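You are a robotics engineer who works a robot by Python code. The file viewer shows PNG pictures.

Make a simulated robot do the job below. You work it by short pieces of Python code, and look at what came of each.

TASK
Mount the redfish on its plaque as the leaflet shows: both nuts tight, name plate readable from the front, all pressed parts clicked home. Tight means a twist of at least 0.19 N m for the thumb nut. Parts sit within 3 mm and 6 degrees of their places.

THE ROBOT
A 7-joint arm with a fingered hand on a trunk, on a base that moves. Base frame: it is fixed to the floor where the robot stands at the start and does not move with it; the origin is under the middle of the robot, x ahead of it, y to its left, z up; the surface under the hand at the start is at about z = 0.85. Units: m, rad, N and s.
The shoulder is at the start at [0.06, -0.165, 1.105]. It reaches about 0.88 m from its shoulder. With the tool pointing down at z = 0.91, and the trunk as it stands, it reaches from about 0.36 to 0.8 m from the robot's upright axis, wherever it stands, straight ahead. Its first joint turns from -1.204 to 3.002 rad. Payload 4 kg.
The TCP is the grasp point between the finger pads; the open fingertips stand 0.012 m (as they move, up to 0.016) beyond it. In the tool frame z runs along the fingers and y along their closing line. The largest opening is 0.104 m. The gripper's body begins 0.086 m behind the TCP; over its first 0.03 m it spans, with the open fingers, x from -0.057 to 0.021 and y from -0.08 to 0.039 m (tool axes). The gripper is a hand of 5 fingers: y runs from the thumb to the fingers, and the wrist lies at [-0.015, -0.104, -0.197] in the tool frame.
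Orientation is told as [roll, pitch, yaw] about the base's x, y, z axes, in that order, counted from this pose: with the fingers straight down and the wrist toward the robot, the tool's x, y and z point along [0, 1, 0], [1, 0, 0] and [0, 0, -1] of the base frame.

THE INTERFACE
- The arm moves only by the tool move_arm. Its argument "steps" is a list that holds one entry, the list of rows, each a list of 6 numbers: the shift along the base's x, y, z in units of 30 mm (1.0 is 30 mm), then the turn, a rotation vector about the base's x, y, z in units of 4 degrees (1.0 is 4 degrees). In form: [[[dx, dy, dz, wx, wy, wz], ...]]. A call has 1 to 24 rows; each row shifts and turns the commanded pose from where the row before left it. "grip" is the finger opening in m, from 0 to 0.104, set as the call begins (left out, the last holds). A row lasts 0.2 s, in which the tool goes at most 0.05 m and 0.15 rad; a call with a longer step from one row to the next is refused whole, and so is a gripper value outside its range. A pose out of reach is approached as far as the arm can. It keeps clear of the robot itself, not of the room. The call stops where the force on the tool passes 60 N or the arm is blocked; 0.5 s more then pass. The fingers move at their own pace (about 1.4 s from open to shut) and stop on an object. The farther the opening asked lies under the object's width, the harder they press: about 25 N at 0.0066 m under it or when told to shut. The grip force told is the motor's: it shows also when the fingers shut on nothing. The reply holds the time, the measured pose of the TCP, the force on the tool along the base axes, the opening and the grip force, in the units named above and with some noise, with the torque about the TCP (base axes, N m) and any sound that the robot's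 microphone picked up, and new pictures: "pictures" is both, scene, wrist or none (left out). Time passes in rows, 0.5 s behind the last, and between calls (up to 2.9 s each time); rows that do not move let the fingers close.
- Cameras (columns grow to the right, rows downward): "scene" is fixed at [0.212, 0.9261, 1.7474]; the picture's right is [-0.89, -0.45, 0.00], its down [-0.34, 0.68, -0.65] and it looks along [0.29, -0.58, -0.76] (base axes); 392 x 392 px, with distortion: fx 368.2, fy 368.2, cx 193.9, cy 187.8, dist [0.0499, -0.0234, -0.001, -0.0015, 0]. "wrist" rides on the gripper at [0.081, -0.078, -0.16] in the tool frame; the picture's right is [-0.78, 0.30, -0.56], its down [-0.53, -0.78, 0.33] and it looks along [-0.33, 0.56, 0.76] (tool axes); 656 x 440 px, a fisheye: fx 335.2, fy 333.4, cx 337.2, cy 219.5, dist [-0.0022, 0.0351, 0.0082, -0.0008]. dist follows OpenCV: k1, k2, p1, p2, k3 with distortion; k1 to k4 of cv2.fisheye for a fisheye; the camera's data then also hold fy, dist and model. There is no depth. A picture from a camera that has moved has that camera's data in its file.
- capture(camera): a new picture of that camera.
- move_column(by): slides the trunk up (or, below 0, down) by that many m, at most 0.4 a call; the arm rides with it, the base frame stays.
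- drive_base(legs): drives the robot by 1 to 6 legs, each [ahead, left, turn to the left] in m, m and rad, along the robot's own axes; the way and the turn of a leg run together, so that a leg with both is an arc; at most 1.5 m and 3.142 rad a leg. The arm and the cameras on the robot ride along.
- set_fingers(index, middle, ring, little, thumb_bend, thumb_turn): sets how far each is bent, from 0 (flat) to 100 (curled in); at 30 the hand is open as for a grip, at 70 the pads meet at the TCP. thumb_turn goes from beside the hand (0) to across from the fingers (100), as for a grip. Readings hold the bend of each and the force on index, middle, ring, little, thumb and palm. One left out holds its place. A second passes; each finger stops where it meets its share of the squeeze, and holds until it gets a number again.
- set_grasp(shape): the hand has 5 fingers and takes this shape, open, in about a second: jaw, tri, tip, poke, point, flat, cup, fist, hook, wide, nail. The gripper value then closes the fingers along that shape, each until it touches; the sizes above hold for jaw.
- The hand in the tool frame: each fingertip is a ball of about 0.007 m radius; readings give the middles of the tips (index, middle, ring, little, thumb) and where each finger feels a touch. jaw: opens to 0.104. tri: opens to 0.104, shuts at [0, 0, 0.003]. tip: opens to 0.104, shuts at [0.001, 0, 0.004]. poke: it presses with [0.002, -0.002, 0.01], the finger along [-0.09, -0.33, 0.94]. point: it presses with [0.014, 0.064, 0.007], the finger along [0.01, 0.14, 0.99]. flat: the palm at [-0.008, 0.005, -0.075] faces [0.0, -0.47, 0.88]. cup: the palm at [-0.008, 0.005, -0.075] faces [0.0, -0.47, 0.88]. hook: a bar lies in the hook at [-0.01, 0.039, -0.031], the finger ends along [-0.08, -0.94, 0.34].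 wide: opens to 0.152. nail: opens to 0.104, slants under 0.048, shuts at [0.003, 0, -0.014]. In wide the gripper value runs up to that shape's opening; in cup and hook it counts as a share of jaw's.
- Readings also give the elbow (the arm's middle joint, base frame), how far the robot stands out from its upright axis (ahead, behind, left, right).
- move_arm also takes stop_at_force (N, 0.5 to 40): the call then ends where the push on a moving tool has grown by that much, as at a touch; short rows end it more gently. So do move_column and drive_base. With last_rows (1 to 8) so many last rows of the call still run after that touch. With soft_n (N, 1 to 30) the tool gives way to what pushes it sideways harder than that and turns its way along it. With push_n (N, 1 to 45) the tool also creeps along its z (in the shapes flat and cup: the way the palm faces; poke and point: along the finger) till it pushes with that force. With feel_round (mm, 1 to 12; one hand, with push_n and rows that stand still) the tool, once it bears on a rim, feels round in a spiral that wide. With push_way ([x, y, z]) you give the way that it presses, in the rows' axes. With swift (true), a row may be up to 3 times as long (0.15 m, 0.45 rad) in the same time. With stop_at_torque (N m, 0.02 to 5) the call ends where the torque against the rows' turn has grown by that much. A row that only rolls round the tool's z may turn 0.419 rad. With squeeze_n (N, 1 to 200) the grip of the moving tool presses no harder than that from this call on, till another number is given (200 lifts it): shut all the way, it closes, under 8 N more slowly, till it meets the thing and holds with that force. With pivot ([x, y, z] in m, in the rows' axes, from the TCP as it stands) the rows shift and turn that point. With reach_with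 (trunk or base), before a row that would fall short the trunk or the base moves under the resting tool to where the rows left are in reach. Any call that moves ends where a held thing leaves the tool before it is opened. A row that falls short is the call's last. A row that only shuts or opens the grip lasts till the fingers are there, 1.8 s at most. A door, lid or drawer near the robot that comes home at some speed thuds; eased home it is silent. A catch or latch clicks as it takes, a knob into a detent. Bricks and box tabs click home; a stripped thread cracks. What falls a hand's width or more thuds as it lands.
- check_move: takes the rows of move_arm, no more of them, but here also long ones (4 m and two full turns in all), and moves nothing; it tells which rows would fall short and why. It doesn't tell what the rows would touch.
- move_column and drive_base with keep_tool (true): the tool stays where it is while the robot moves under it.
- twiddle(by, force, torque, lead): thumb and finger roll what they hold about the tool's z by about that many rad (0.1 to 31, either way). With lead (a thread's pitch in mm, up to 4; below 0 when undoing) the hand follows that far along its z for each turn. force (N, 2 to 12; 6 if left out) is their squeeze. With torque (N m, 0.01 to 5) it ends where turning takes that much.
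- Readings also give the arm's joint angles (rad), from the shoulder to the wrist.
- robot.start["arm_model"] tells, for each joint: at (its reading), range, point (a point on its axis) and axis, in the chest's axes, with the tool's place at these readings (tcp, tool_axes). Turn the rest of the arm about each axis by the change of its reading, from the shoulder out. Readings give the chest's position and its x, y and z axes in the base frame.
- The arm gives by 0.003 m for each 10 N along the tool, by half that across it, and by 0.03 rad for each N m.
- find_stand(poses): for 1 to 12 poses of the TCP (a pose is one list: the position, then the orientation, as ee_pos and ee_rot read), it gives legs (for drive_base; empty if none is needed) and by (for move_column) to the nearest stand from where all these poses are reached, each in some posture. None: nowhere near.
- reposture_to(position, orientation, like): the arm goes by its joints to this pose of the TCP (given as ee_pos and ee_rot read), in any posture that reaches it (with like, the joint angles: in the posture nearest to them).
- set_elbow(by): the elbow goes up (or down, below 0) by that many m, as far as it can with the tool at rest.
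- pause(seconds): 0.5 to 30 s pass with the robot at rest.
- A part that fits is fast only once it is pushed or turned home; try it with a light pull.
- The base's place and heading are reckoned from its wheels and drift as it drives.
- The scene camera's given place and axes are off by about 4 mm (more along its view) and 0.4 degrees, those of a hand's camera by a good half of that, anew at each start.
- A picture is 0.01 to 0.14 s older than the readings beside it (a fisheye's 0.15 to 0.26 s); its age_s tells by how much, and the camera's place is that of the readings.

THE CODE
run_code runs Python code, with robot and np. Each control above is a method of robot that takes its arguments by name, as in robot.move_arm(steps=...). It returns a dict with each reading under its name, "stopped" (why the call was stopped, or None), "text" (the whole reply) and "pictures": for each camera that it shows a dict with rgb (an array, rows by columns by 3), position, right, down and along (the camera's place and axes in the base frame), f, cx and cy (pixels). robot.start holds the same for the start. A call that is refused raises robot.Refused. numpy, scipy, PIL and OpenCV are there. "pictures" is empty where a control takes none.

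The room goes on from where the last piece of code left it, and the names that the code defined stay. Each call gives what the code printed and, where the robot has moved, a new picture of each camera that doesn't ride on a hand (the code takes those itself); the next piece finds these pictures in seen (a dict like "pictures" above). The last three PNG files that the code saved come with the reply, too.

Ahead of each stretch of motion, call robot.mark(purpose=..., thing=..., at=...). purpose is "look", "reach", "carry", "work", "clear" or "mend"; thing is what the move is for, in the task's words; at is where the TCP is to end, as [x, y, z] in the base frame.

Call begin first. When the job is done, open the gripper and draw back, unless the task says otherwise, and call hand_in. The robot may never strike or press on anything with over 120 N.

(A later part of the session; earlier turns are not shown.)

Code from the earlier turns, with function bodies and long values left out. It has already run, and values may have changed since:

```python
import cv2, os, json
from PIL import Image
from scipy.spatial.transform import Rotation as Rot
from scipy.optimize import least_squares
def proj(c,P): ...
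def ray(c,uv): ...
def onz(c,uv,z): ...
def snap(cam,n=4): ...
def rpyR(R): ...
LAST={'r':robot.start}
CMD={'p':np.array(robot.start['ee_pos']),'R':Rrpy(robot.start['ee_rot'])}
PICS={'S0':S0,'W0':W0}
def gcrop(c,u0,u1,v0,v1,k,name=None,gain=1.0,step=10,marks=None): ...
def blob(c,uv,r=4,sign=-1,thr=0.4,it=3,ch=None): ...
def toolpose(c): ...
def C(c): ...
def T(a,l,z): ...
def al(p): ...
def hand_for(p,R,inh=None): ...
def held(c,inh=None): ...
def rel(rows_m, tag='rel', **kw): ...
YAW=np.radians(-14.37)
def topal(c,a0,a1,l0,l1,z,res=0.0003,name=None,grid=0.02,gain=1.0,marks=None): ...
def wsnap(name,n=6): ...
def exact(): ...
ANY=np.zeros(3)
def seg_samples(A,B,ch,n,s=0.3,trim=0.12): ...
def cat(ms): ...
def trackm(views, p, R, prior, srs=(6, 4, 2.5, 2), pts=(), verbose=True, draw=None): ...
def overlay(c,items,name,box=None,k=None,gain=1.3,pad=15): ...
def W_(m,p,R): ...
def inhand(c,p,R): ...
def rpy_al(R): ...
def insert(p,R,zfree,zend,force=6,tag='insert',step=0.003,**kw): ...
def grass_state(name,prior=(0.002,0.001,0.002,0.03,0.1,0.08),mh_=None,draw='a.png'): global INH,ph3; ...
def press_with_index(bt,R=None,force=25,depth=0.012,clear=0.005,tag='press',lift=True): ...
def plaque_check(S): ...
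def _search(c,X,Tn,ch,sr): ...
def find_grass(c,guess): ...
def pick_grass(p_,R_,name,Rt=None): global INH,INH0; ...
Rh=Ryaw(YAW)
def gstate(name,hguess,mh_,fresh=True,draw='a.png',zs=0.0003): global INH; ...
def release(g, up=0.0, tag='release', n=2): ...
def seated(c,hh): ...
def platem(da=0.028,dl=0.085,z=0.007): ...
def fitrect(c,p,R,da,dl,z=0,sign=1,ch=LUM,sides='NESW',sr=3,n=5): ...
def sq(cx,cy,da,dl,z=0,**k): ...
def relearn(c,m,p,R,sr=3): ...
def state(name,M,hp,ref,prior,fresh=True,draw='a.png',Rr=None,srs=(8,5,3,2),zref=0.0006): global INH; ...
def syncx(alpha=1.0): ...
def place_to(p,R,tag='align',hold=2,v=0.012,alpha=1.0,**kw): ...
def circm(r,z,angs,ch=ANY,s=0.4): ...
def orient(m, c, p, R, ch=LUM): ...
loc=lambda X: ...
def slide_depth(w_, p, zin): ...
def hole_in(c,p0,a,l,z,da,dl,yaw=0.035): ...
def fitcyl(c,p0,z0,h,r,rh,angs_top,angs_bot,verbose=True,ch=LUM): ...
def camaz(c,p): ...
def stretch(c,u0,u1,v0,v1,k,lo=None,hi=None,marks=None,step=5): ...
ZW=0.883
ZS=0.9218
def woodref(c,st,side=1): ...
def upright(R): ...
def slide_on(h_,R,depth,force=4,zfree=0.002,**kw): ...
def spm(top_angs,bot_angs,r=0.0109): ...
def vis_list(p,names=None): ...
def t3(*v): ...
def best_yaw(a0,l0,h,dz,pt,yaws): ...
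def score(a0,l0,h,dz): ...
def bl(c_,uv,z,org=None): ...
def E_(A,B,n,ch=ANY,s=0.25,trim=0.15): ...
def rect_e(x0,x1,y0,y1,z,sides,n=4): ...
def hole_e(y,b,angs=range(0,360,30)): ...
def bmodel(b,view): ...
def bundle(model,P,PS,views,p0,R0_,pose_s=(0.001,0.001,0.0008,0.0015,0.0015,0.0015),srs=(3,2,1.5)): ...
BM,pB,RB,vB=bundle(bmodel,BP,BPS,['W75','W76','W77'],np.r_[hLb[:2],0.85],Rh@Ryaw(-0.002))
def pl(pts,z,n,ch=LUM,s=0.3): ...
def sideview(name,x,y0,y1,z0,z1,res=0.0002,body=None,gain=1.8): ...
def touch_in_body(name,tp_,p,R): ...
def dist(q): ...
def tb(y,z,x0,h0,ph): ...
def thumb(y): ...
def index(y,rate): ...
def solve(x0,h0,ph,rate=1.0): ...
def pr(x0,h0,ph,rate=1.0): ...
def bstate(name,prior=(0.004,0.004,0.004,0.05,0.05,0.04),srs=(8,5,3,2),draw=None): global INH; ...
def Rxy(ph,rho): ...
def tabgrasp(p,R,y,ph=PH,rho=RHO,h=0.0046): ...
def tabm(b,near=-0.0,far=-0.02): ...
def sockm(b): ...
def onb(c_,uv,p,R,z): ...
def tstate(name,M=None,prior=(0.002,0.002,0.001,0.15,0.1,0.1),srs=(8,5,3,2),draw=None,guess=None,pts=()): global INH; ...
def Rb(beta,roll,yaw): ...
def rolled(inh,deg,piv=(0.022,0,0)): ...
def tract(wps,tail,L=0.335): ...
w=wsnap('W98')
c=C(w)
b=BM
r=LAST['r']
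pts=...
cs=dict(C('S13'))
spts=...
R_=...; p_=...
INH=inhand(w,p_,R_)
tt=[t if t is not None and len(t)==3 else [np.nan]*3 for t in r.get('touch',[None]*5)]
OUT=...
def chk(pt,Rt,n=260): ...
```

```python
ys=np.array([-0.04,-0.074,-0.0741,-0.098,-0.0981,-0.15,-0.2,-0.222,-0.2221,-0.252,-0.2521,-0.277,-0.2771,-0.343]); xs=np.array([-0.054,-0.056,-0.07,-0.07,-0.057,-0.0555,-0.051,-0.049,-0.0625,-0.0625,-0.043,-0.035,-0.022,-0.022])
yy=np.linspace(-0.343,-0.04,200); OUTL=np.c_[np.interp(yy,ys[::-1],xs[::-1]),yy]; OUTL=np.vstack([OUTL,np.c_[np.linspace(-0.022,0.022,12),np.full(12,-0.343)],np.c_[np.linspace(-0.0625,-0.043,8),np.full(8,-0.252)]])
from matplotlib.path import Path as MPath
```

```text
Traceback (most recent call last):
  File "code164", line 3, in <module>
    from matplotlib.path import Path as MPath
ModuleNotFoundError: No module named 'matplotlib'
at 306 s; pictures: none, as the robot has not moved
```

```python
POLY=[(0.883,[(0.37,0.10),(0.41,0.10),(0.41,0.498),(0.37,0.498)]),(0.882,[(0.41,0.192),(0.41,0.247),(0.49,0.095),(0.49,0.08)]),(0.882,[(0.41,0.388),(0.41,0.438),(0.489,0.532),(0.489,0.52)]),(0.871,[(0.23,0),(0.512,0),(0.512,0.56),(0.23,0.56)])]
def ground(P):
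    z=np.full(len(P),0.85)
    for h,pl_ in POLY:
        ct=np.array(pl_,np.float32)*1000; ins=np.array([cv2.pointPolygonTest(ct,(float(x*1000),float(y*1000)),False)>=0 for x,y in P]); z=np.where(ins,np.maximum(z,h),z)
    return z
def slope(a_,l_,z_,ya):
    be=0.2
    for _ in range(3):
        c_,s_=np.cos(np.radians(ya)),np.sin(np.radians(ya)); Y=OUTL[:,1]*np.cos(be); P=np.c_[a_+c_*OUTL[:,0]-s_*Y,l_+s_*OUTL[:,0]+c_*Y]
        q=(z_-ground(P))/-OUTL[:,1]; k=q.argmin(); be=np.arcsin(q[k])
    return np.degrees(be),OUTL[k],P[k]
def dragpath(wps,tail,step=0.02,L=0.333):
    out=[]; tail=np.array(tail,float); W=np.array(wps,float); s=np.r_[0,np.cumsum(np.linalg.norm(np.diff(W[:,:2],axis=0),axis=1))]
    ss=np.linspace(0,s[-1],400); Q=np.stack([np.interp(ss,s,W[:,j]) for j in range(3)],1)
    for _ in range(60): Q[1:-1]=(Q[:-2]+Q[1:-1]+Q[2:])/3
    n=int(np.ceil(s[-1]/step)); idx=set(np.linspace(0,399,n+1).round().astype(int)[1:])
    for i,q in enumerate(Q):
        d=q[:2]-tail; tail=q[:2]-d/np.linalg.norm(d)*L; ya=np.degrees(np.arctan2(-d[0],d[1]))
        if i in idx: be,k,P=slope(*q,ya); out.append((q,be,ya,tail.copy(),k,P))
    return out
t0=al(p_+R_@[0,-0.343,0])[:2]; h0=al(p_); print(t0,h0)
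DP=dragpath([(0.55,0.303,0.936),(0.45,0.315,0.94),(0.385,0.365,0.94),(0.383,0.42,0.94)],t0)
for o in DP: print(o[0].round(3),round(o[1],1),round(o[2],1),o[3].round(3),o[4].round(3),o[5].round(3))
```

```text
[ 0.6007 -0.0267] [0.5507 0.3032 0.9348]
[0.53  0.305 0.937] 14.7 12.0 [ 0.6  -0.02] [-0.022 -0.343] [ 0.578 -0.024]
[0.511 0.308 0.938] 14.8 15.1 [ 0.598 -0.014] [-0.022 -0.343] [ 0.576 -0.018]
[0.491 0.31  0.938] 14.9 18.3 [ 0.596 -0.006] [-0.022 -0.343] [ 0.574 -0.011]
[0.471 0.312 0.939] 15.1 21.4 [0.593 0.002] [-0.022 -0.343] [ 0.571 -0.004]
[0.452 0.315 0.94 ] 14.4 24.2 [0.589 0.012] [-0.062 -0.233] [0.488 0.083]
[0.435 0.326 0.94 ] 14.6 26.0 [0.581 0.027] [-0.062 -0.23 ] [0.477 0.099]
[0.42  0.338 0.94 ] 13.3 27.5 [0.573 0.043] [-0.057 -0.252] [0.482 0.094]
[0.404 0.35  0.94 ] 13.3 28.9 [0.565 0.059] [-0.057 -0.252] [0.473 0.108]
[0.389 0.362 0.94 ] 13.3 30.1 [0.556 0.074] [-0.057 -0.252] [0.463 0.122]
[0.384 0.38  0.94 ] 12.9 29.3 [0.547 0.09 ] [-0.022 -0.308] [0.512 0.107]
[0.384 0.4   0.94 ] 12.3 27.7 [0.539 0.106] [-0.022 -0.325] [0.512 0.109]
[0.383 0.42  0.94 ] 11.7 26.3 [0.53  0.121] [-0.022 -0.341] [0.511 0.11 ]
at 306 s; pictures: none, as the robot has not moved
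```

```python
DP=dragpath([(0.55,0.303,0.946),(0.45,0.315,0.953),(0.385,0.365,0.951),(0.393,0.415,0.942)],t0,step=0.018)
for o in DP: print(o[0].round(3),round(o[1],1),round(o[2],1),o[3].round(3),o[4].round(3),o[5].round(3))
def follow(poses,inh,tag='drag',hold=0,**kw):
    rows=[]; p,R=CMD['p'].copy(),CMD['R'].copy()
    for q,Rq in poses:
        pt,Rt=hand_for(q,Rq,inh); rows.append(np.r_[pt-p,Rot.from_matrix(Rt@R.T).as_rotvec()]); p,R=pt,Rt
    rows+=[np.zeros(6)]*hold
    t=robot.check_move(steps=[[[float(x) for x in np.r_[r_[:3]/0.03,r_[3:]/np.radians(4)]] for r_ in rows]])['text']
    if not t.startswith('every'): print('CHECK',t); raise RuntimeError
    return rel(rows,tag=tag,**kw)
syncx(0.5)
poses=[(T(0.5505,0.303,0.935+0.011*k/5),Rb(13.4+2.8*k/5,-26.6*(1-k/5),8.6)) for k in range(1,6)]+[(T(*o[0]),Rb(o[1],0,o[2])) for o in DP[:6]]
follow(poses,INH,hold=2,stop_at_force=6)
w=wsnap('W99'); c=C(w); print(LAST['r']['fingertips'])
gcrop(w,0,656,0,440,1.7,'a.png',gain=1.2,step=50)
gcrop(w,260,470,205,440,4.5,'b.png',gain=1.3)
S=snap('scene',6); PICS['S14']=S; gcrop(S,150,280,90,220,8,'c.png',gain=1.2,step=20)
```

```text
[0.532 0.305 0.947] 16.5 11.7 [ 0.6   -0.021] [-0.022 -0.343] [ 0.577 -0.021]
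[0.515 0.307 0.948] 16.7 14.6 [ 0.598 -0.015] [-0.022 -0.343] [ 0.576 -0.016]
[0.497 0.309 0.95 ] 16.9 17.4 [ 0.596 -0.008] [-0.022 -0.343] [ 0.574 -0.01 ]
[0.479 0.312 0.951] 17.1 20.2 [ 0.594 -0.001] [-0.022 -0.343] [ 0.571 -0.004]
[0.461 0.314 0.952] 17.3 22.9 [0.591 0.007] [-0.022 -0.343] [0.568 0.003]
[0.445 0.319 0.953] 17.4 25.1 [0.586 0.018] [-0.022 -0.343] [0.563 0.014]
[0.43  0.33  0.952] 16.2 26.5 [0.579 0.032] [-0.057 -0.252] [0.487 0.088]
[0.416 0.341 0.952] 16.1 27.8 [0.571 0.047] [-0.057 -0.252] [0.478 0.101]
[0.402 0.352 0.952] 16.0 29.1 [0.564 0.061] [-0.057 -0.252] [0.47  0.113]
[0.388 0.363 0.951] 15.8 30.2 [0.555 0.075] [-0.022 -0.294] [0.511 0.107]
[0.387 0.38  0.948] 14.5 28.9 [0.548 0.088] [-0.022 -0.308] [0.512 0.108]
[0.39  0.397 0.945] 13.5 27.0 [0.542 0.101] [-0.022 -0.319] [0.511 0.111]
[0.393 0.415 0.942] 12.3 25.2 [0.535 0.114] [-0.022 -0.332] [0.512 0.112]
drag t=312.0 pos [0.5006, 0.1999, 0.9601] rot [0.261, 0.967, 0.579] F [-0.2, -0.5, -1.6] M [-0.12, 0.07, 0.0] w 0.0153 gf 17.9 ff [13.1, 8.8, 0.1, 0.0, 14.8, 0.1] 
   | mean force: [0.13, -0.51, -1.84] | touch: [[0.0031, 0.0215, -0.026], [-0.0092, 0.0177, -0.0253], -, -, [-0.0005, -0.0063, -0.0006]] | joints allow a turn about the tool's z of: [1.745, -0.175]
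[[0.003, 0.0104, 0.002], [-0.0088, -0.0015, -0.0592], [-0.0254, -0.0043, -0.0651], [-0.0369, -0.0061, -0.0714], [-0.0002, -0.0103, 0.0013]]
at 312 s; pictures: scene, a.png, b.png, c.png
```

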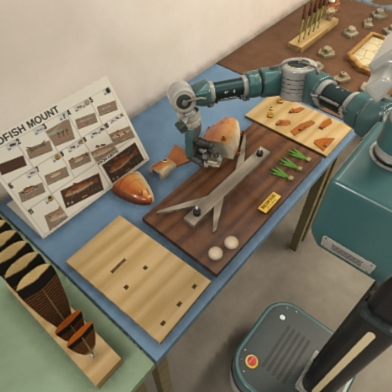

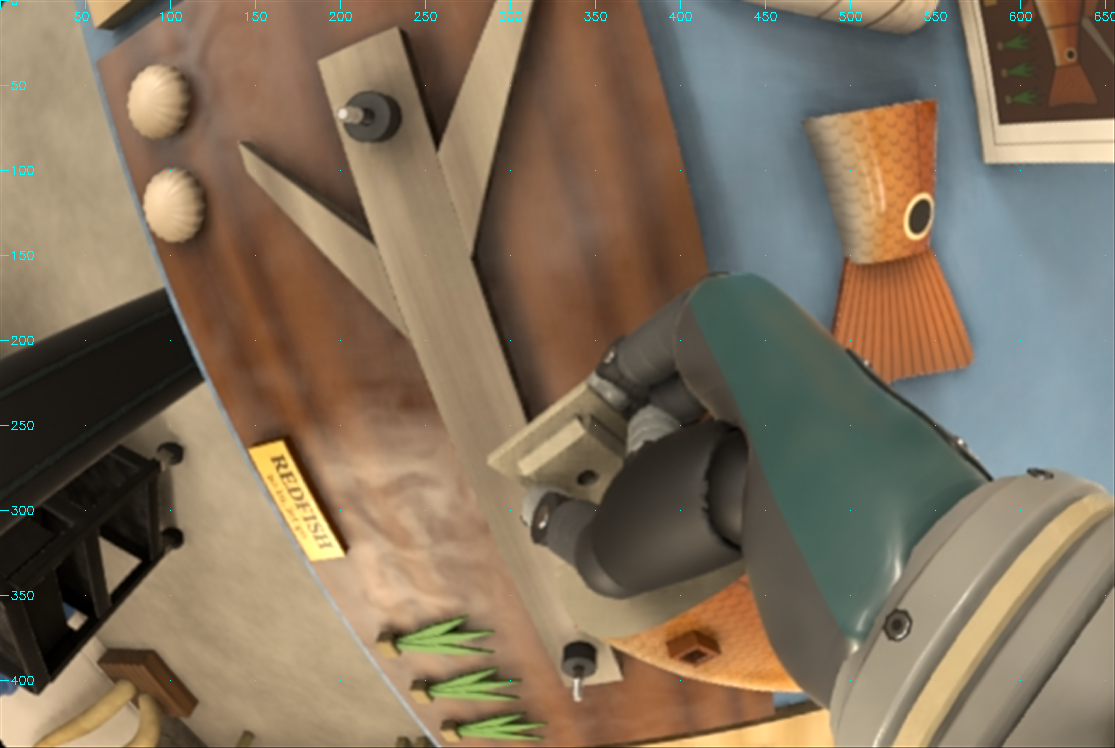

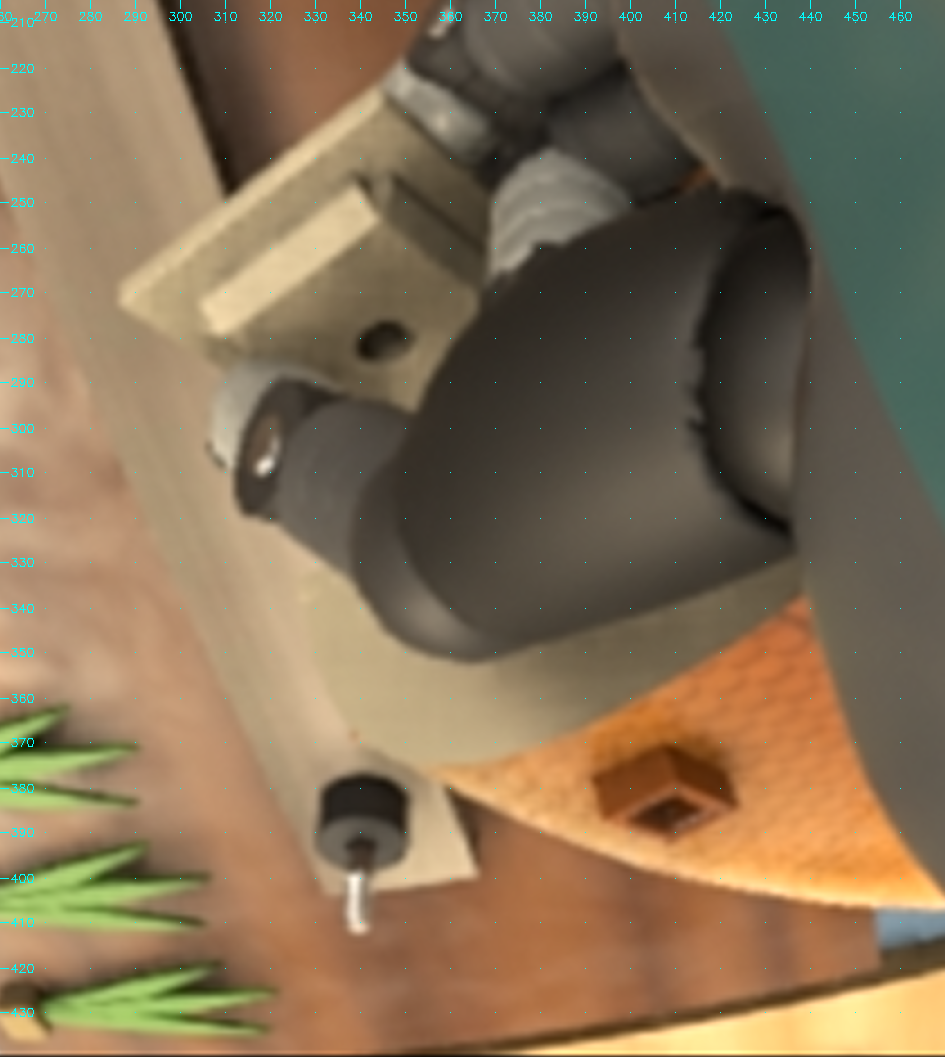

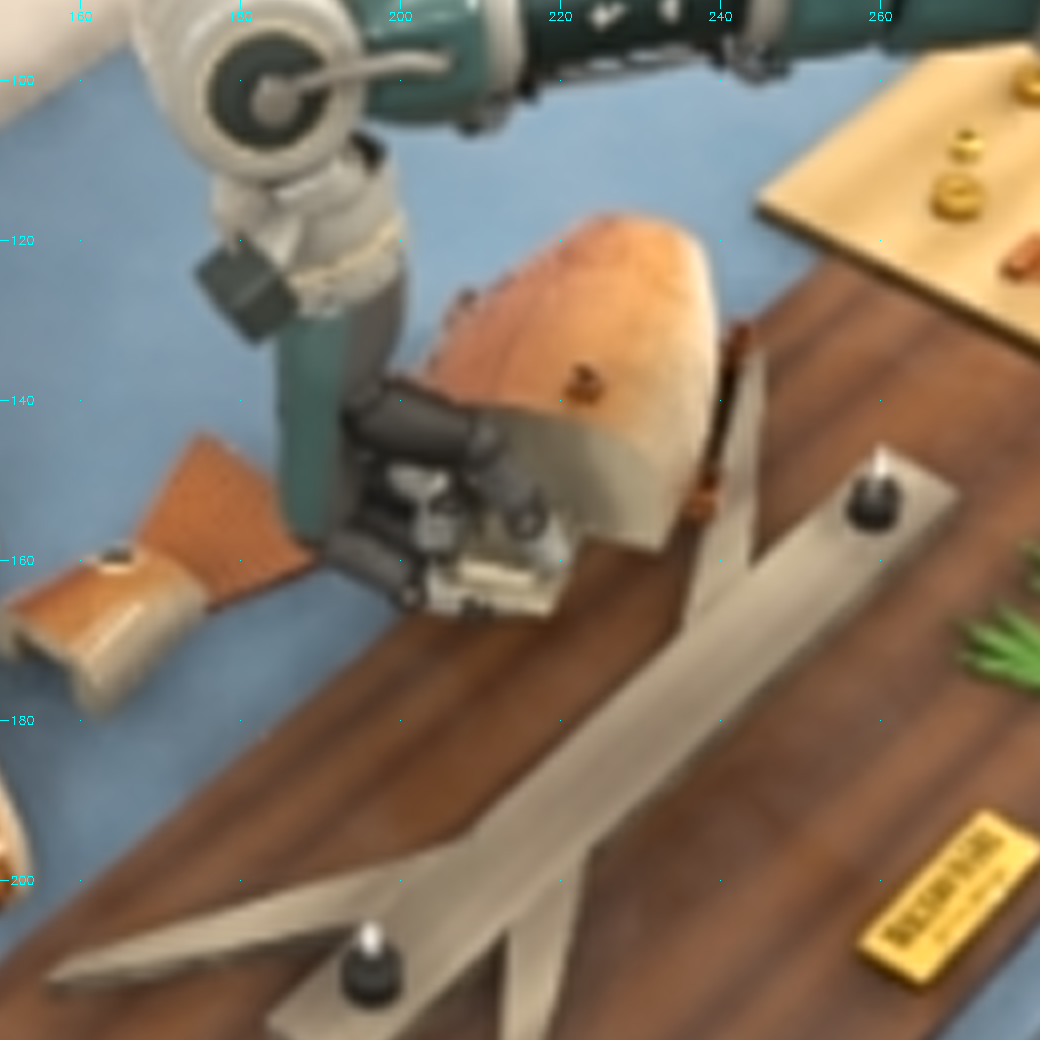

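```python
c99=C('W99')
poses=[(T(*o[0]),Rb(o[1],0,o[2])) for o in DP[6:]]
follow(poses,INH,hold=3,stop_at_force=6)
w=wsnap('W100'); c=C(w); print(LAST['r']['fingertips'])
gcrop(w,0,656,0,440,1.7,'a.png',gain=1.2,step=50)
gcrop(w,230,440,170,410,4.5,'b.png',gain=1.3)
S=snap('scene',6); PICS['S15']=S; gcrop(S,150,280,110,240,8,'c.png',gain=1.2,step=20)
```

```text
drag t=317.8 pos [0.4737, 0.3064, 0.9495] rot [0.118, 0.994, 0.472] F [1.8, -0.2, -3.0] M [0.03, 0.01, 0.21] w 0.0138 gf 17.9 ff [14.7, 11.8, 0.1, 0.0, 14.7, 0.0] 
   | mean force: [1.36, -0.49, -2.43] | touch: [[0.0007, 0.0065, 0.0015], [-0.0102, 0.0179, -0.0241], -, -, [0.0011, -0.0054, 0.0013]] | joints allow a turn about the tool's z of: [1.571, -0.349]
[[0.0013, 0.0107, 0.0035], [-0.0088, -0.0015, -0.0592], [-0.0254, -0.0043, -0.0651], [-0.0369, -0.0061, -0.0714], [0.0006, -0.0098, 0.0023]]
at 318 s; pictures: scene, a.png, b.png, c.png
```

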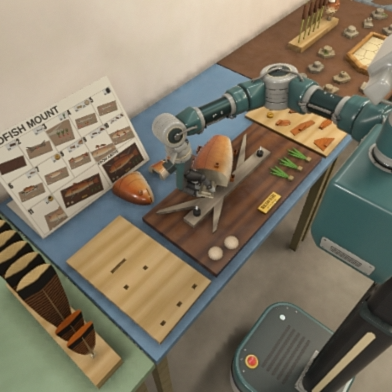

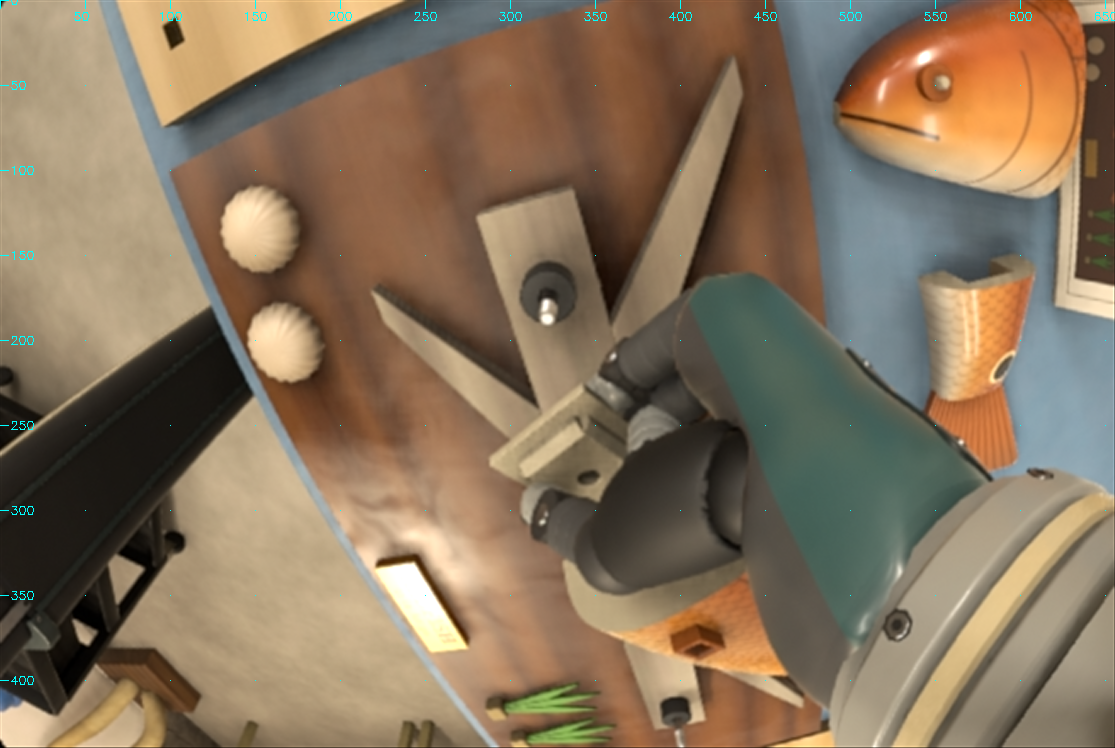

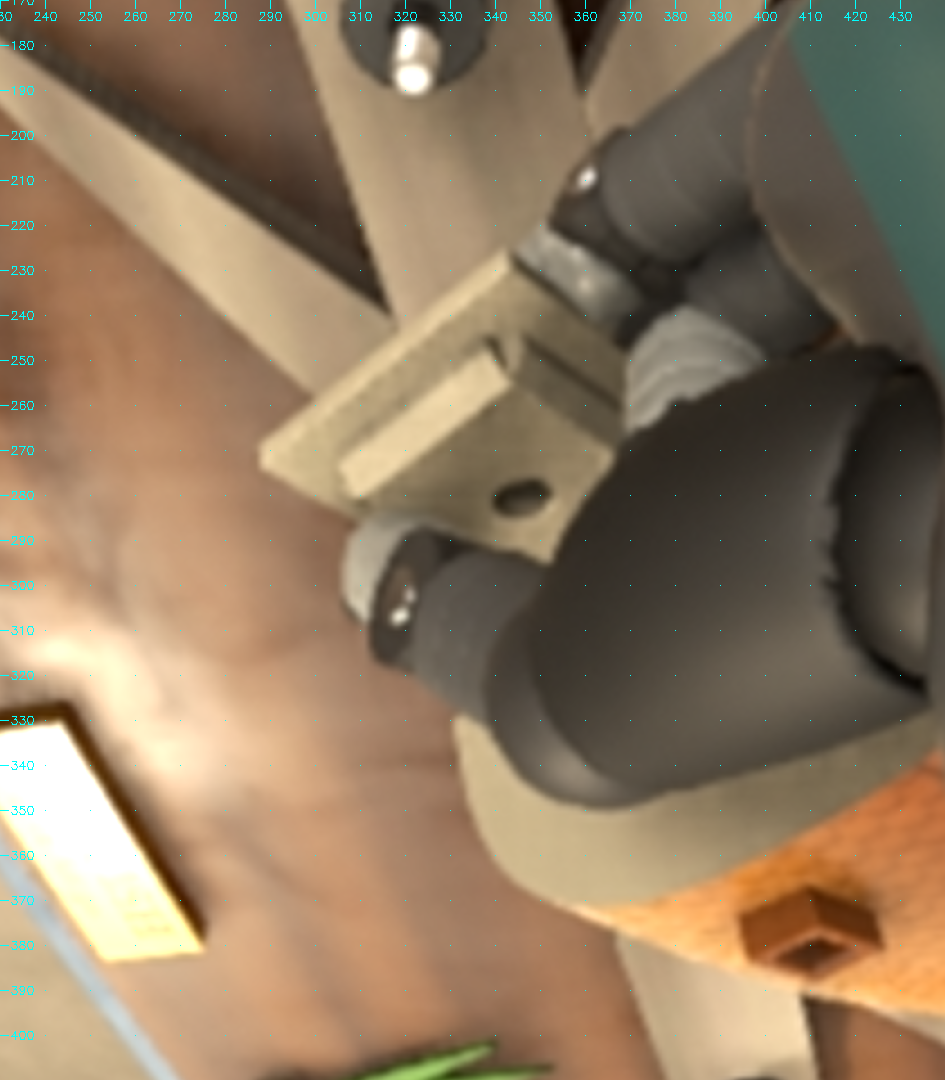

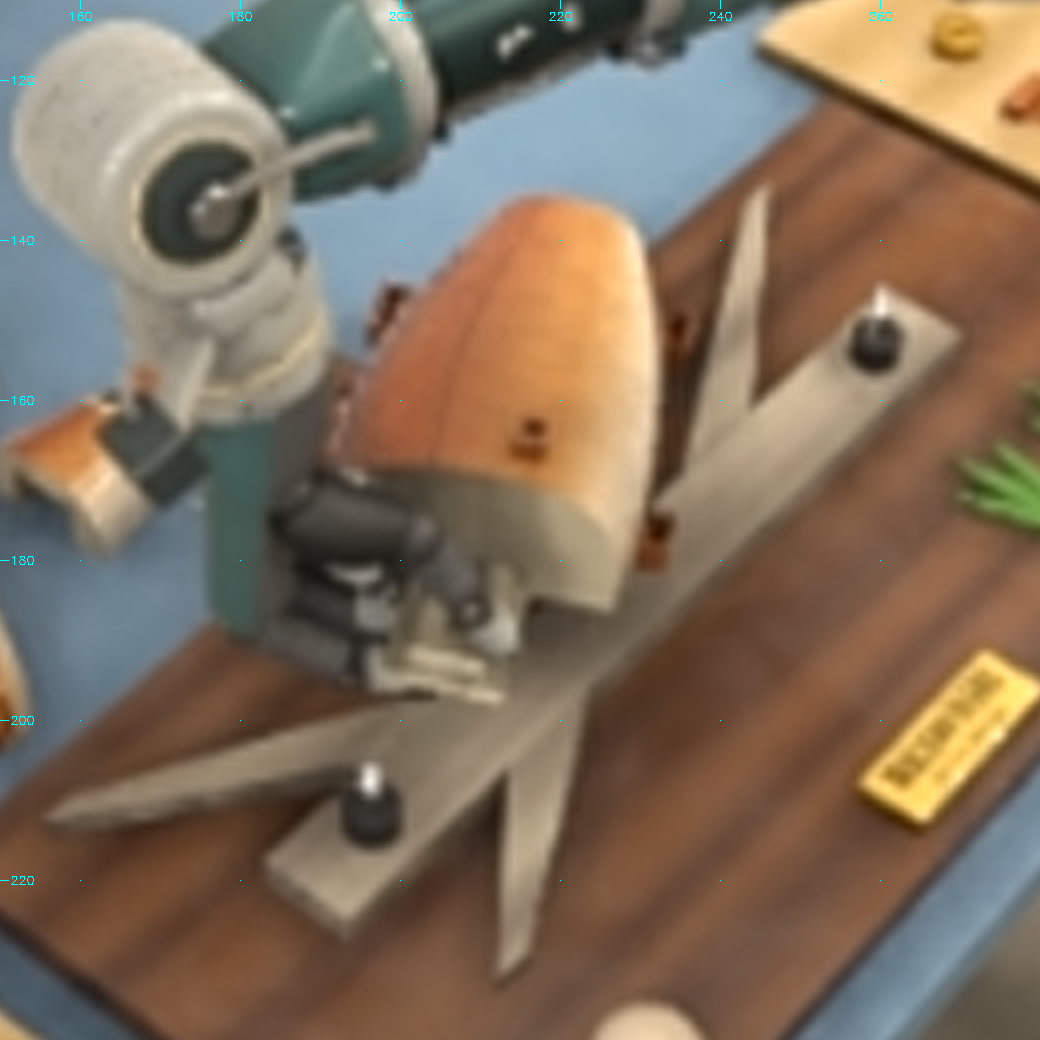

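```python
c100=C('W100'); b=BM
gcrop(w,270,370,100,205,9,'b.png',gain=1.2)
az0=camaz(c100,T(0.391,0.46,0.9))
Msp=cat([circm(0.0109,0.0135,az0+np.arange(100,261,16),s=0.3)[k] if False else circm(0.0109,0.0135,az0+np.r_[np.arange(70,150,13),np.arange(215,291,13)],s=0.3) for k in [0]]+[circm(0.0109,0.0,az0+np.arange(-60,61,15),s=0.3)])
ps,_=trackm([(c100,Msp)],onz(c100,(322.5,172),0.8965)-[0,0,0.0135],np.eye(3),(0.002,0.002,0.0001,0.001,0.001,0.001),srs=(4,2.5,2))
tipL=onz(c100,blob(w,(321.7,187),6,sign=1),ZS); print('spacer',al(ps),'tip',al(tipL))
stL=np.r_[ps[:2],ZS]
cs0=C('S15'); sl=onz(cs0,blob(PICS['S15'],(196.3,206.6),2.5,sign=1),ZS-0.002); sr_=onz(cs0,blob(PICS['S15'],(260.2,147.3),2.5,sign=1),ZS-0.002); print('scene studs',al(sl),al(sr_))
SOFF=np.r_[(stL-sl)[:2],0]; print(SOFF)
def SC(name): c_=dict(C(name)); c_['position']=np.array(c_['position'])+SOFF; return c_
cs=SC('S15')
def tabm2(b):
    wf,yL,zf,zt=b['wf'],b['yL'],b['zf'],b['zt']
    return cat(hole_e(0,b)+[E_((-wf,yL,0),(wf,yL,0),7),E_((-wf,yL,zf),(-wf,0.012,zf),3),E_((wf,yL,zf),(wf,0.008,zf),3),E_((-0.012,0.018,zt),(0.012,0.018,zt),4),E_((-0.012,0.018,zf),(0.012,0.018,zf),4)])
pc=[(c100,np.array(X),uv,0.8) for X,uv in [((b['cx0'],-0.058,b['zp']),(399,382)),((b['cx1'],-0.058,b['zp']),(410.5,375.5)),((b['cx0'],b['cy0'],b['zp']),(411,386.5)),((b['cx1'],b['cy0'],b['zp']),(426,380))]]
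spts=[(cs,np.array(X),uv,0.6) for X,uv in [((-0.0635,-0.086,b['zs']),(232.2,176)),((-0.0555,-0.237,b['zs']),(234.7,151.3)),((-0.0127,-0.066,b['zp']),(216.8,163.6)),((-0.054,-0.0405,0),(226.5,186.3)),((0.061,-0.212,b['zs']),(198.5,148.3))]]
p_,R_=trackm([(c100,tabm2(b))],*held(w,INH),(0.003,0.003,0.003,0.2,0.2,0.2),srs=(4,3,2),pts=pc+spts); print(al(p_),np.degrees(Rot.from_matrix(Rh.T@R_).as_euler('ZXY')).round(1)); INH=inhand(w,p_,R_)
print([(proj(q[0],p_+R_@q[1])-q[2]).round(1) for q in pc+spts])
r=LAST['r']; tt=[t if t is not None and len(t)==3 else [np.nan]*3 for t in r.get('touch',[None]*5)]
print(touch_in_body('W100',tt,p_,R_).round(4)); print(touch_in_body('W100',r['fingertips'],p_,R_).round(4))
for nm,X in OUT.items(): print(nm,al(p_+R_@np.array(X)))
overlay(c100,[W_(tabm2(b),p_,R_),W_(Msp,ps,np.eye(3))],'a.png',box=(270,440,140,400))
```

```text
fit [-1.2 -1.4  0. ] [ 0. -0. -0.] sd [0.1 0.1 0.1] [0.1 0.1 0.1] n 22/22 med 0.20 p90 0.66
spacer [0.3915 0.4603 0.883 ] tip [0.3924 0.4602 0.9218]
scene studs [0.385  0.4678 0.9198] [0.3849 0.1477 0.9198]
[ 0.0045 -0.0089  0.    ]
  fit [-0.7 -2.7 -2.5] [ 1.5 -1.1  4.3] sd [0.4 0.6 0.6] [0.4 0.5 0.3] n 26/33 med 0.25 p90 1.05
[0.3926 0.4133 0.9407] [29.8 13.7 -2.8]
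[array([-2.4,  1.8]), array([ 2.8, -0.4]), array([0.5, 1.6]), array([ 1.5, -0.2]), array([0.2, 0.8]), array([-0. ,  0.1]), array([-0.1,  1.8]), array([0.5, 2. ]), array([0.6, 0.7])]
[[-0.0061  0.0075  0.0019]
 [ 0.0228  0.0003  0.0059]
 [    nan     nan     nan]
 [    nan     nan     nan]
 [-0.0118  0.009   0.0122]]
[[-0.0058  0.0074 -0.0028]
 [ 0.0434  0.0097  0.039 ]
 [ 0.049  -0.0053  0.047 ]
 [ 0.0548 -0.0153  0.0534]
 [-0.0148  0.0088  0.0156]]
near [0.4152 0.2591 0.9026]
far [0.5191 0.3169 0.9082]
nearL [0.3648 0.3533 0.9287]
pelv [0.3788 0.2966 0.9142]
anal [0.4596 0.1704 0.8782]
nearR [0.4957 0.1626 0.8736]
tabR [0.5388 0.1133 0.8586]
tabR2 [0.5772 0.1347 0.8607]
at 318 s; pictures: b.png, a.png
```

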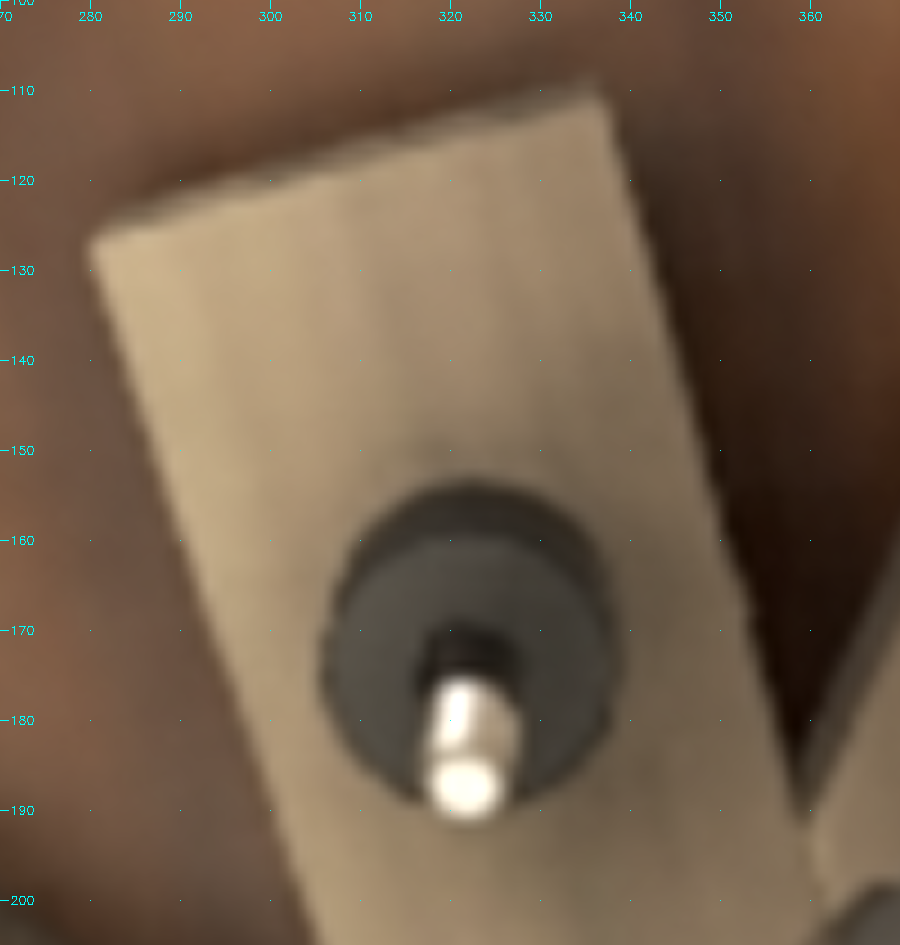

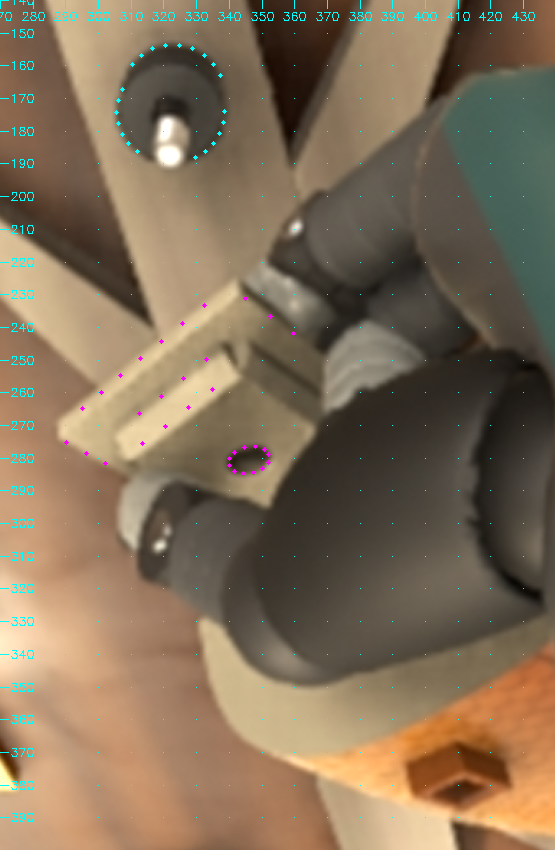

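```python
ims=[]
for nm in ('W94','W97','W99','W100'):
    im=gcrop(PICS[nm],272,372,218,308,5.6,gain=1.5); ims.append(im)
Image.fromarray(np.vstack([np.hstack(ims[:2]),np.hstack(ims[2:])])).save('a.png')
im=stretch(PICS['W100'],282,372,220,295,12); Image.fromarray(im).save('b.png')
```

```text
at 318 s; pictures: a.png, b.png
```

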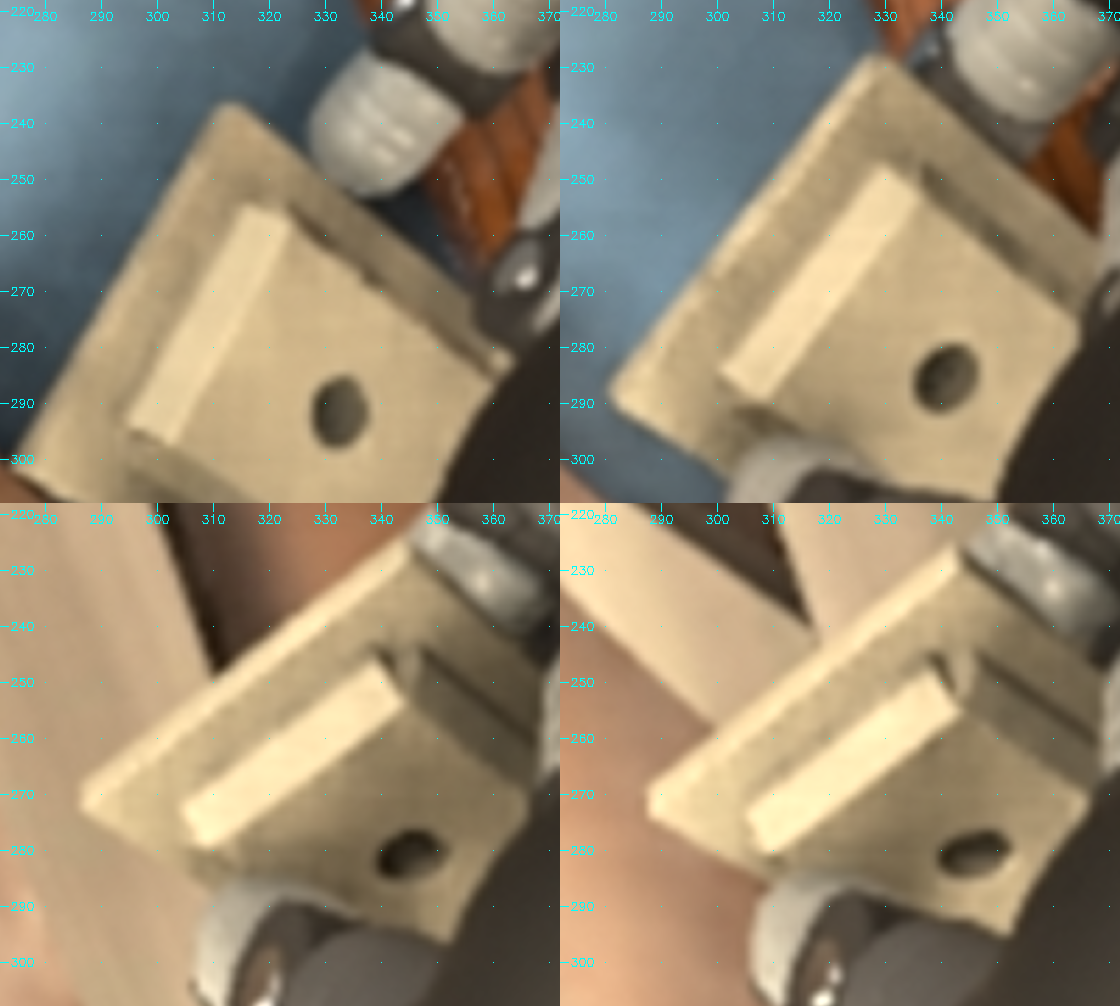

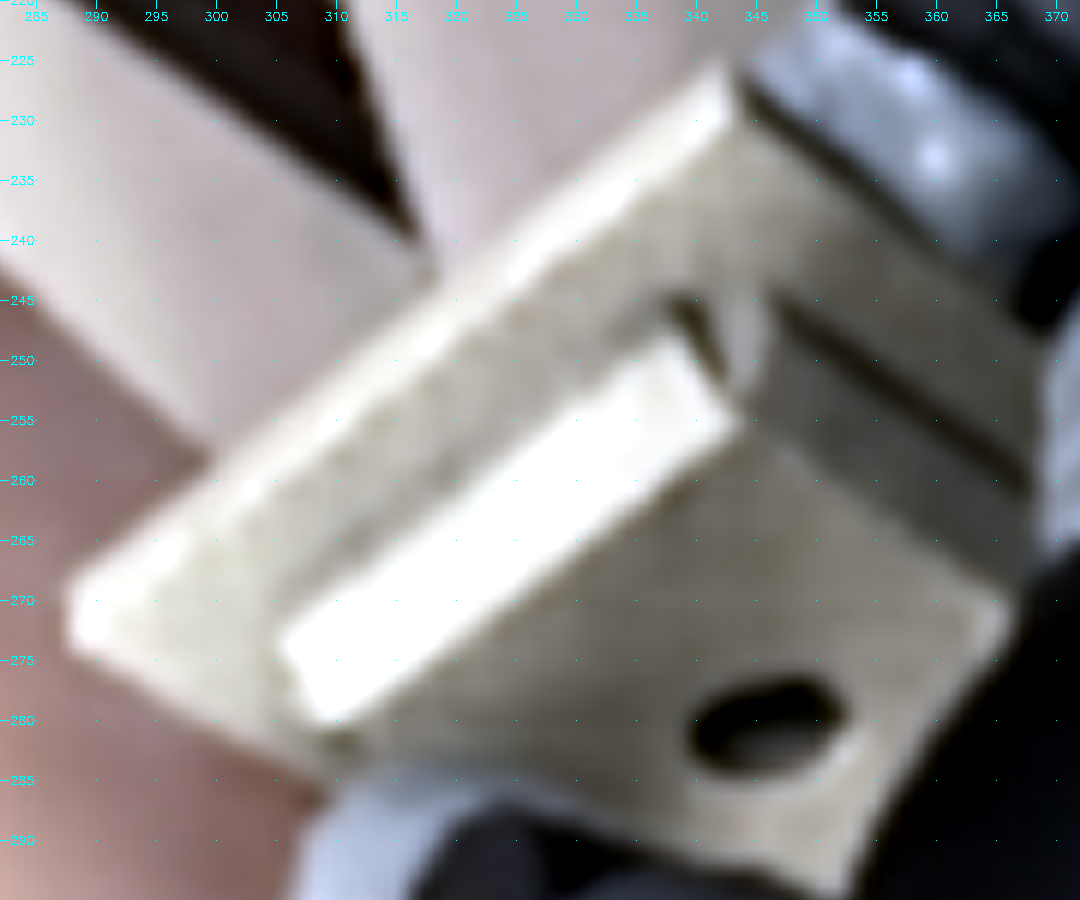

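```python
w=PICS['W100']; r=LAST['r']; tp,tR=toolpose(w)
uh=blob(w,(345.8,280.7),9); d=ray(c100,uh)[0]; o=np.array(c100['position'])
pts=[(c100,np.array(X),uv,s) for X,uv,s in [((0,0,b['zt']),uh,0.2),((0.022,b['yL'],b['zf']),(343,229.7),0.6),((-0.022,b['yL'],b['zf']),(288.3,274),0.6),((0.022,b['yL'],0),(342.3,225.3),0.8),((-0.022,b['yL'],0),(287.5,269.5),0.8)]]
tw=lambda x: tp+tR@np.array(x)
def f(x):
    p=p_+x[:3]; R=R_@Rot.from_rotvec(x[3:]).as_matrix(); loc_=lambda q:(tw(q)-p)@R
    o_=[(proj(c_,p+R@X)-np.array(uv))/s for c_,X,uv,s in pts+[(q[0],q[1],q[2],1.5) for q in pc]+[(q[0],q[1],q[2],1.0) for q in spts]]
    return np.r_[np.concatenate(o_),(loc_([0.0007,0.0065,0.0005])[2]-0.0003)/0.0007,(loc_([0.0013,0.0107,0.003])[2]+0.0042)/0.0007,(loc_([-0.0095,0.0178,-0.0248])[0]-0.0218)/0.0007,(loc_([-0.0095,0.0178,-0.0248])[2]-0.0024)/0.001]
s_=least_squares(f,np.zeros(6),x_scale=[1e-3]*3+[1e-2]*3); print(s_.x.round(4),s_.fun.round(1))
p_=p_+s_.x[:3]; R_=R_@Rot.from_rotvec(s_.x[3:]).as_matrix(); INH=inhand(w,p_,R_)
def zxy(R): return np.degrees(Rot.from_matrix(Rh.T@R).as_euler('ZXY')).round(1)
print(al(p_),zxy(R_)); print(touch_in_body('W100',tt,p_,R_).round(4)); print(touch_in_body('W100',r['fingertips'],p_,R_).round(4))
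def learnb(c_,p,R,polys,sr=1.5):
    ms=[]
    for uvs,z,n in polys:
        V=[onb(c_,u,p,R,z) for u in uvs]; m=seg_samples(V[0],V[1],ANY,n,0.25,0.15); ms.append(m)
    m=cat(ms); return relearnb(c_,m,p,R,sr)
def relearnb(c_,m,p,R,sr=1.5):
    e,nr,ok,d=_search(c_,W_(m,p,R),m['T']@R.T,m['ch'],sr); m=dict(m); m['X']=np.array([onb(c_,u,p,R,x[2]) for u,x in zip(e,m['X'])])
    ch=m['ch'].copy(); a=np.abs(ch).sum(1)==0; ch[a]=d[a]/np.linalg.norm(d[a],axis=1)[:,None]/1.7; m['ch']=ch
    return {k:v[ok] for k,v in m.items()}
TAB2=cat([relearnb(c100,cat(hole_e(0,b)),p_,R_),learnb(c100,p_,R_,[([(292,272),(342,230)],b['zf'],7),([(288.3,274),(308,285)],b['zf'],3),([(306,273.5),(338,248)],0.005,5),([(310,281),(343,255.5)],b['zt'],5),([(344,229.5),(361,241.5)],b['zf'],3),([(347,246.5),(367,261.5)],b['zf'],3),
   ([(399,381.5),(410,375.5)],b['zp'],3),([(411,375.5),(425,380)],b['zp'],3),([(411,386.5),(425,380.5)],b['zp'],3),([(363,370.5),(400,360)],0.045,4)])])
overlay(c100,[W_(TAB2,p_,R_)],'a.png',box=(270,440,210,400))
REFL=relearn(c100,cat([seg_samples((0.0201,0.036,ZW-ZS),(0.0201,0.005,ZW-ZS),ANY,5),seg_samples((-0.0201,0.036,ZW-ZS),(-0.0201,-0.01,ZW-ZS),ANY,7),seg_samples((-0.018,0.037,ZW-ZS),(0.018,0.037,ZW-ZS),ANY,6),circm(0.0109,ZW-ZS,az0-np.degrees(YAW)+np.arange(-60,61,15),s=0.3)]),stL,Rh,sr=2.5)
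overlay(c100,[W_(REFL,stL,Rh)],'b.png')
```

```text
[ 0.0011  0.0016  0.002   0.0147 -0.026   0.0001] [ 1.4  1.4 -1.2 -1.8 -1.5 -1.9 -0.8  0.4 -0.3  0.4 -1.9  1.2  1.7  0.  -0.   0.8  0.8 -0.1 -0.3  1.4 -0.6  1.1 -0.2  1.8 -0.2  2.3  0.1  0.9  0.8  0.2  0.
  1.6]
[0.3933 0.4151 0.9427] [29.8 14.5 -4.3]
[[-0.0077  0.0059  0.0004]
 [ 0.0213 -0.0013  0.0038]
 [    nan     nan     nan]
 [    nan     nan     nan]
 [-0.0131  0.0075  0.0109]]
[[-0.0075  0.0057 -0.0043]
 [ 0.0428  0.0085  0.0362]
 [ 0.0486 -0.0063  0.0442]
 [ 0.0546 -0.0162  0.0506]
 [-0.016   0.0073  0.0144]]
at 318 s; pictures: a.png, b.png
```

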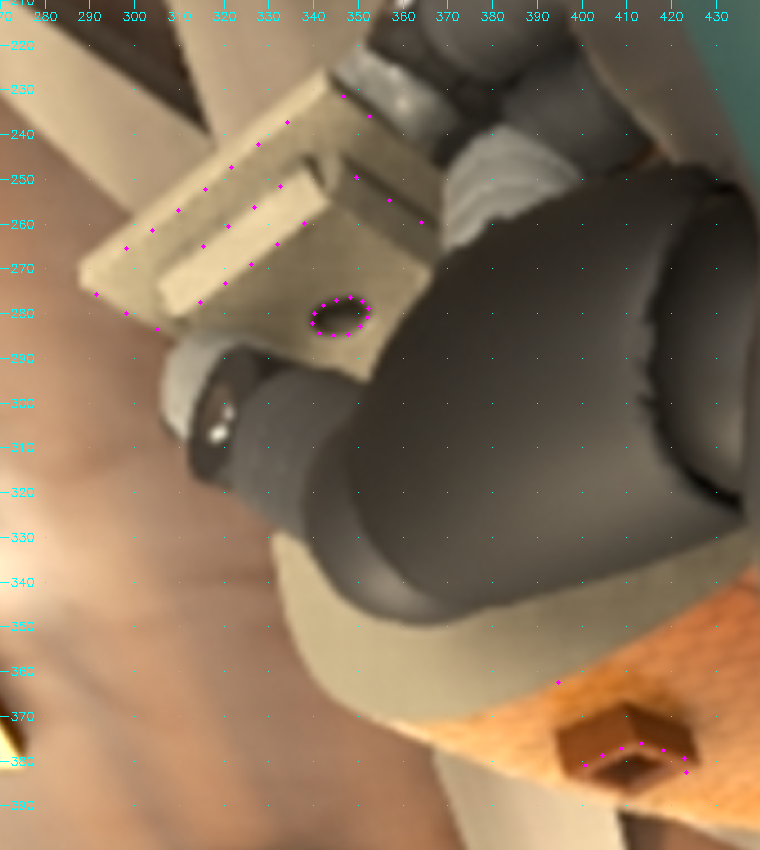

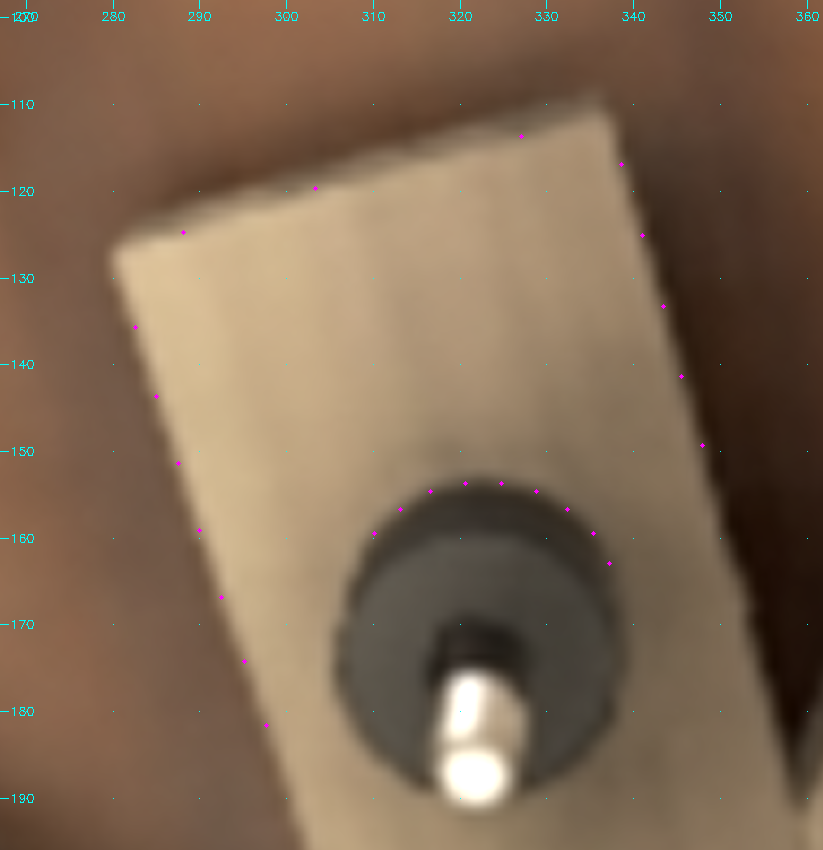

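```python
def t2state(name,prior=(0.002,0.002,0.0004,0.06,0.04,0.08),srs=(6,4,3,2),draw='a.png',hp=None,M=None,ref=None,guess=None):
    global INH,stL
    M=TAB2 if M is None else M; ref=REFL if ref is None else ref
    w_=wsnap(name); c_=C(w_); p,R=trackm([(c_,M)],*(guess or held(w_,INH)),prior,srs=srs); INH=inhand(w_,p,R)
    h_,Rr=trackm([(c_,ref)],stL,Rh,(0.002,0.002,0.0006,0.001,0.001,0.001),srs=(5,3,2))
    r=LAST['r']; f_=touch_in_body(name,r['fingertips'],p,R)*1e3
    print(name,'t',r['t'],al(p),zxy(R),'stud',al(h_),'stud in body',((h_-p)@R*1e3).round(1),'index',f_[0].round(1),'thumb',f_[4].round(1))
    if draw: overlay(c_,[W_(M,p,R),W_(ref,h_,Rr),h_[None]],draw,box=(230,440,150,400))
    return p,R,h_
ya=28.0; ax_=Rb(0,0,ya)[:,1]
tgt=stL-ax_*0.0315; tgt[2]=0.9128
be,k,P=slope(*al(tgt),ya); print(al(tgt),be,k,P)
syncx(0.7)
place=[(p_+(tgt-p_)*t,Rb(14.5+(be-14.5)*t,-4.3*(1-t),29.8+(ya-29.8)*t)) for t in (0.15,0.4,0.65,0.88,1.0)]
follow(place,INH,tag='lower',hold=3,stop_at_force=5)
p_,R_,h_=t2state('W101')
```

```text
[0.4063 0.4325 0.9128] 8.71076369761692 [-0.0353 -0.276 ] [0.5032 0.175 ]
lower t=320.1 pos [0.4921, 0.3192, 0.918] rot [-0.066, 1.083, 0.291] F [0.3, -1.6, -2.2] M [0.02, 0.05, 0.17] w 0.0146 gf 18.3 ff [14.7, 11.4, 0.0, 0.0, 14.2, 0.0] 
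   | mean force: [0.6, -0.49, -1.96] | touch: [[0.001, 0.0068, -0.0004], [-0.0102, 0.0177, -0.0252], -, -, [0.0013, -0.0049, 0.0001]] | joints allow a turn about the tool's z of: [1.222, -0.349]
  fit [0.2 0.7 0.1] [ 0.3  0.2 -1.6] sd [0.3 0.4 0.3] [0.2 0.4 0.3] n 42/44 med 0.12 p90 0.31
  fit [ 0.4 -0.8  0.2] [-0. -0. -0.] sd [0.1 0.3 0.5] [0.1 0.1 0.1] n 24/24 med 0.12 p90 0.40
W101 t 320.1 [0.4069 0.4321 0.9115] [26.   8.8  0.5] stud [0.3919 0.4595 0.922 ] stud in body [-1.6 32.4  5.6] index [-6.7  5.6 -3.7] thumb [-15.9   7.9  14.5]
at 320 s; pictures: scene, a.png
```

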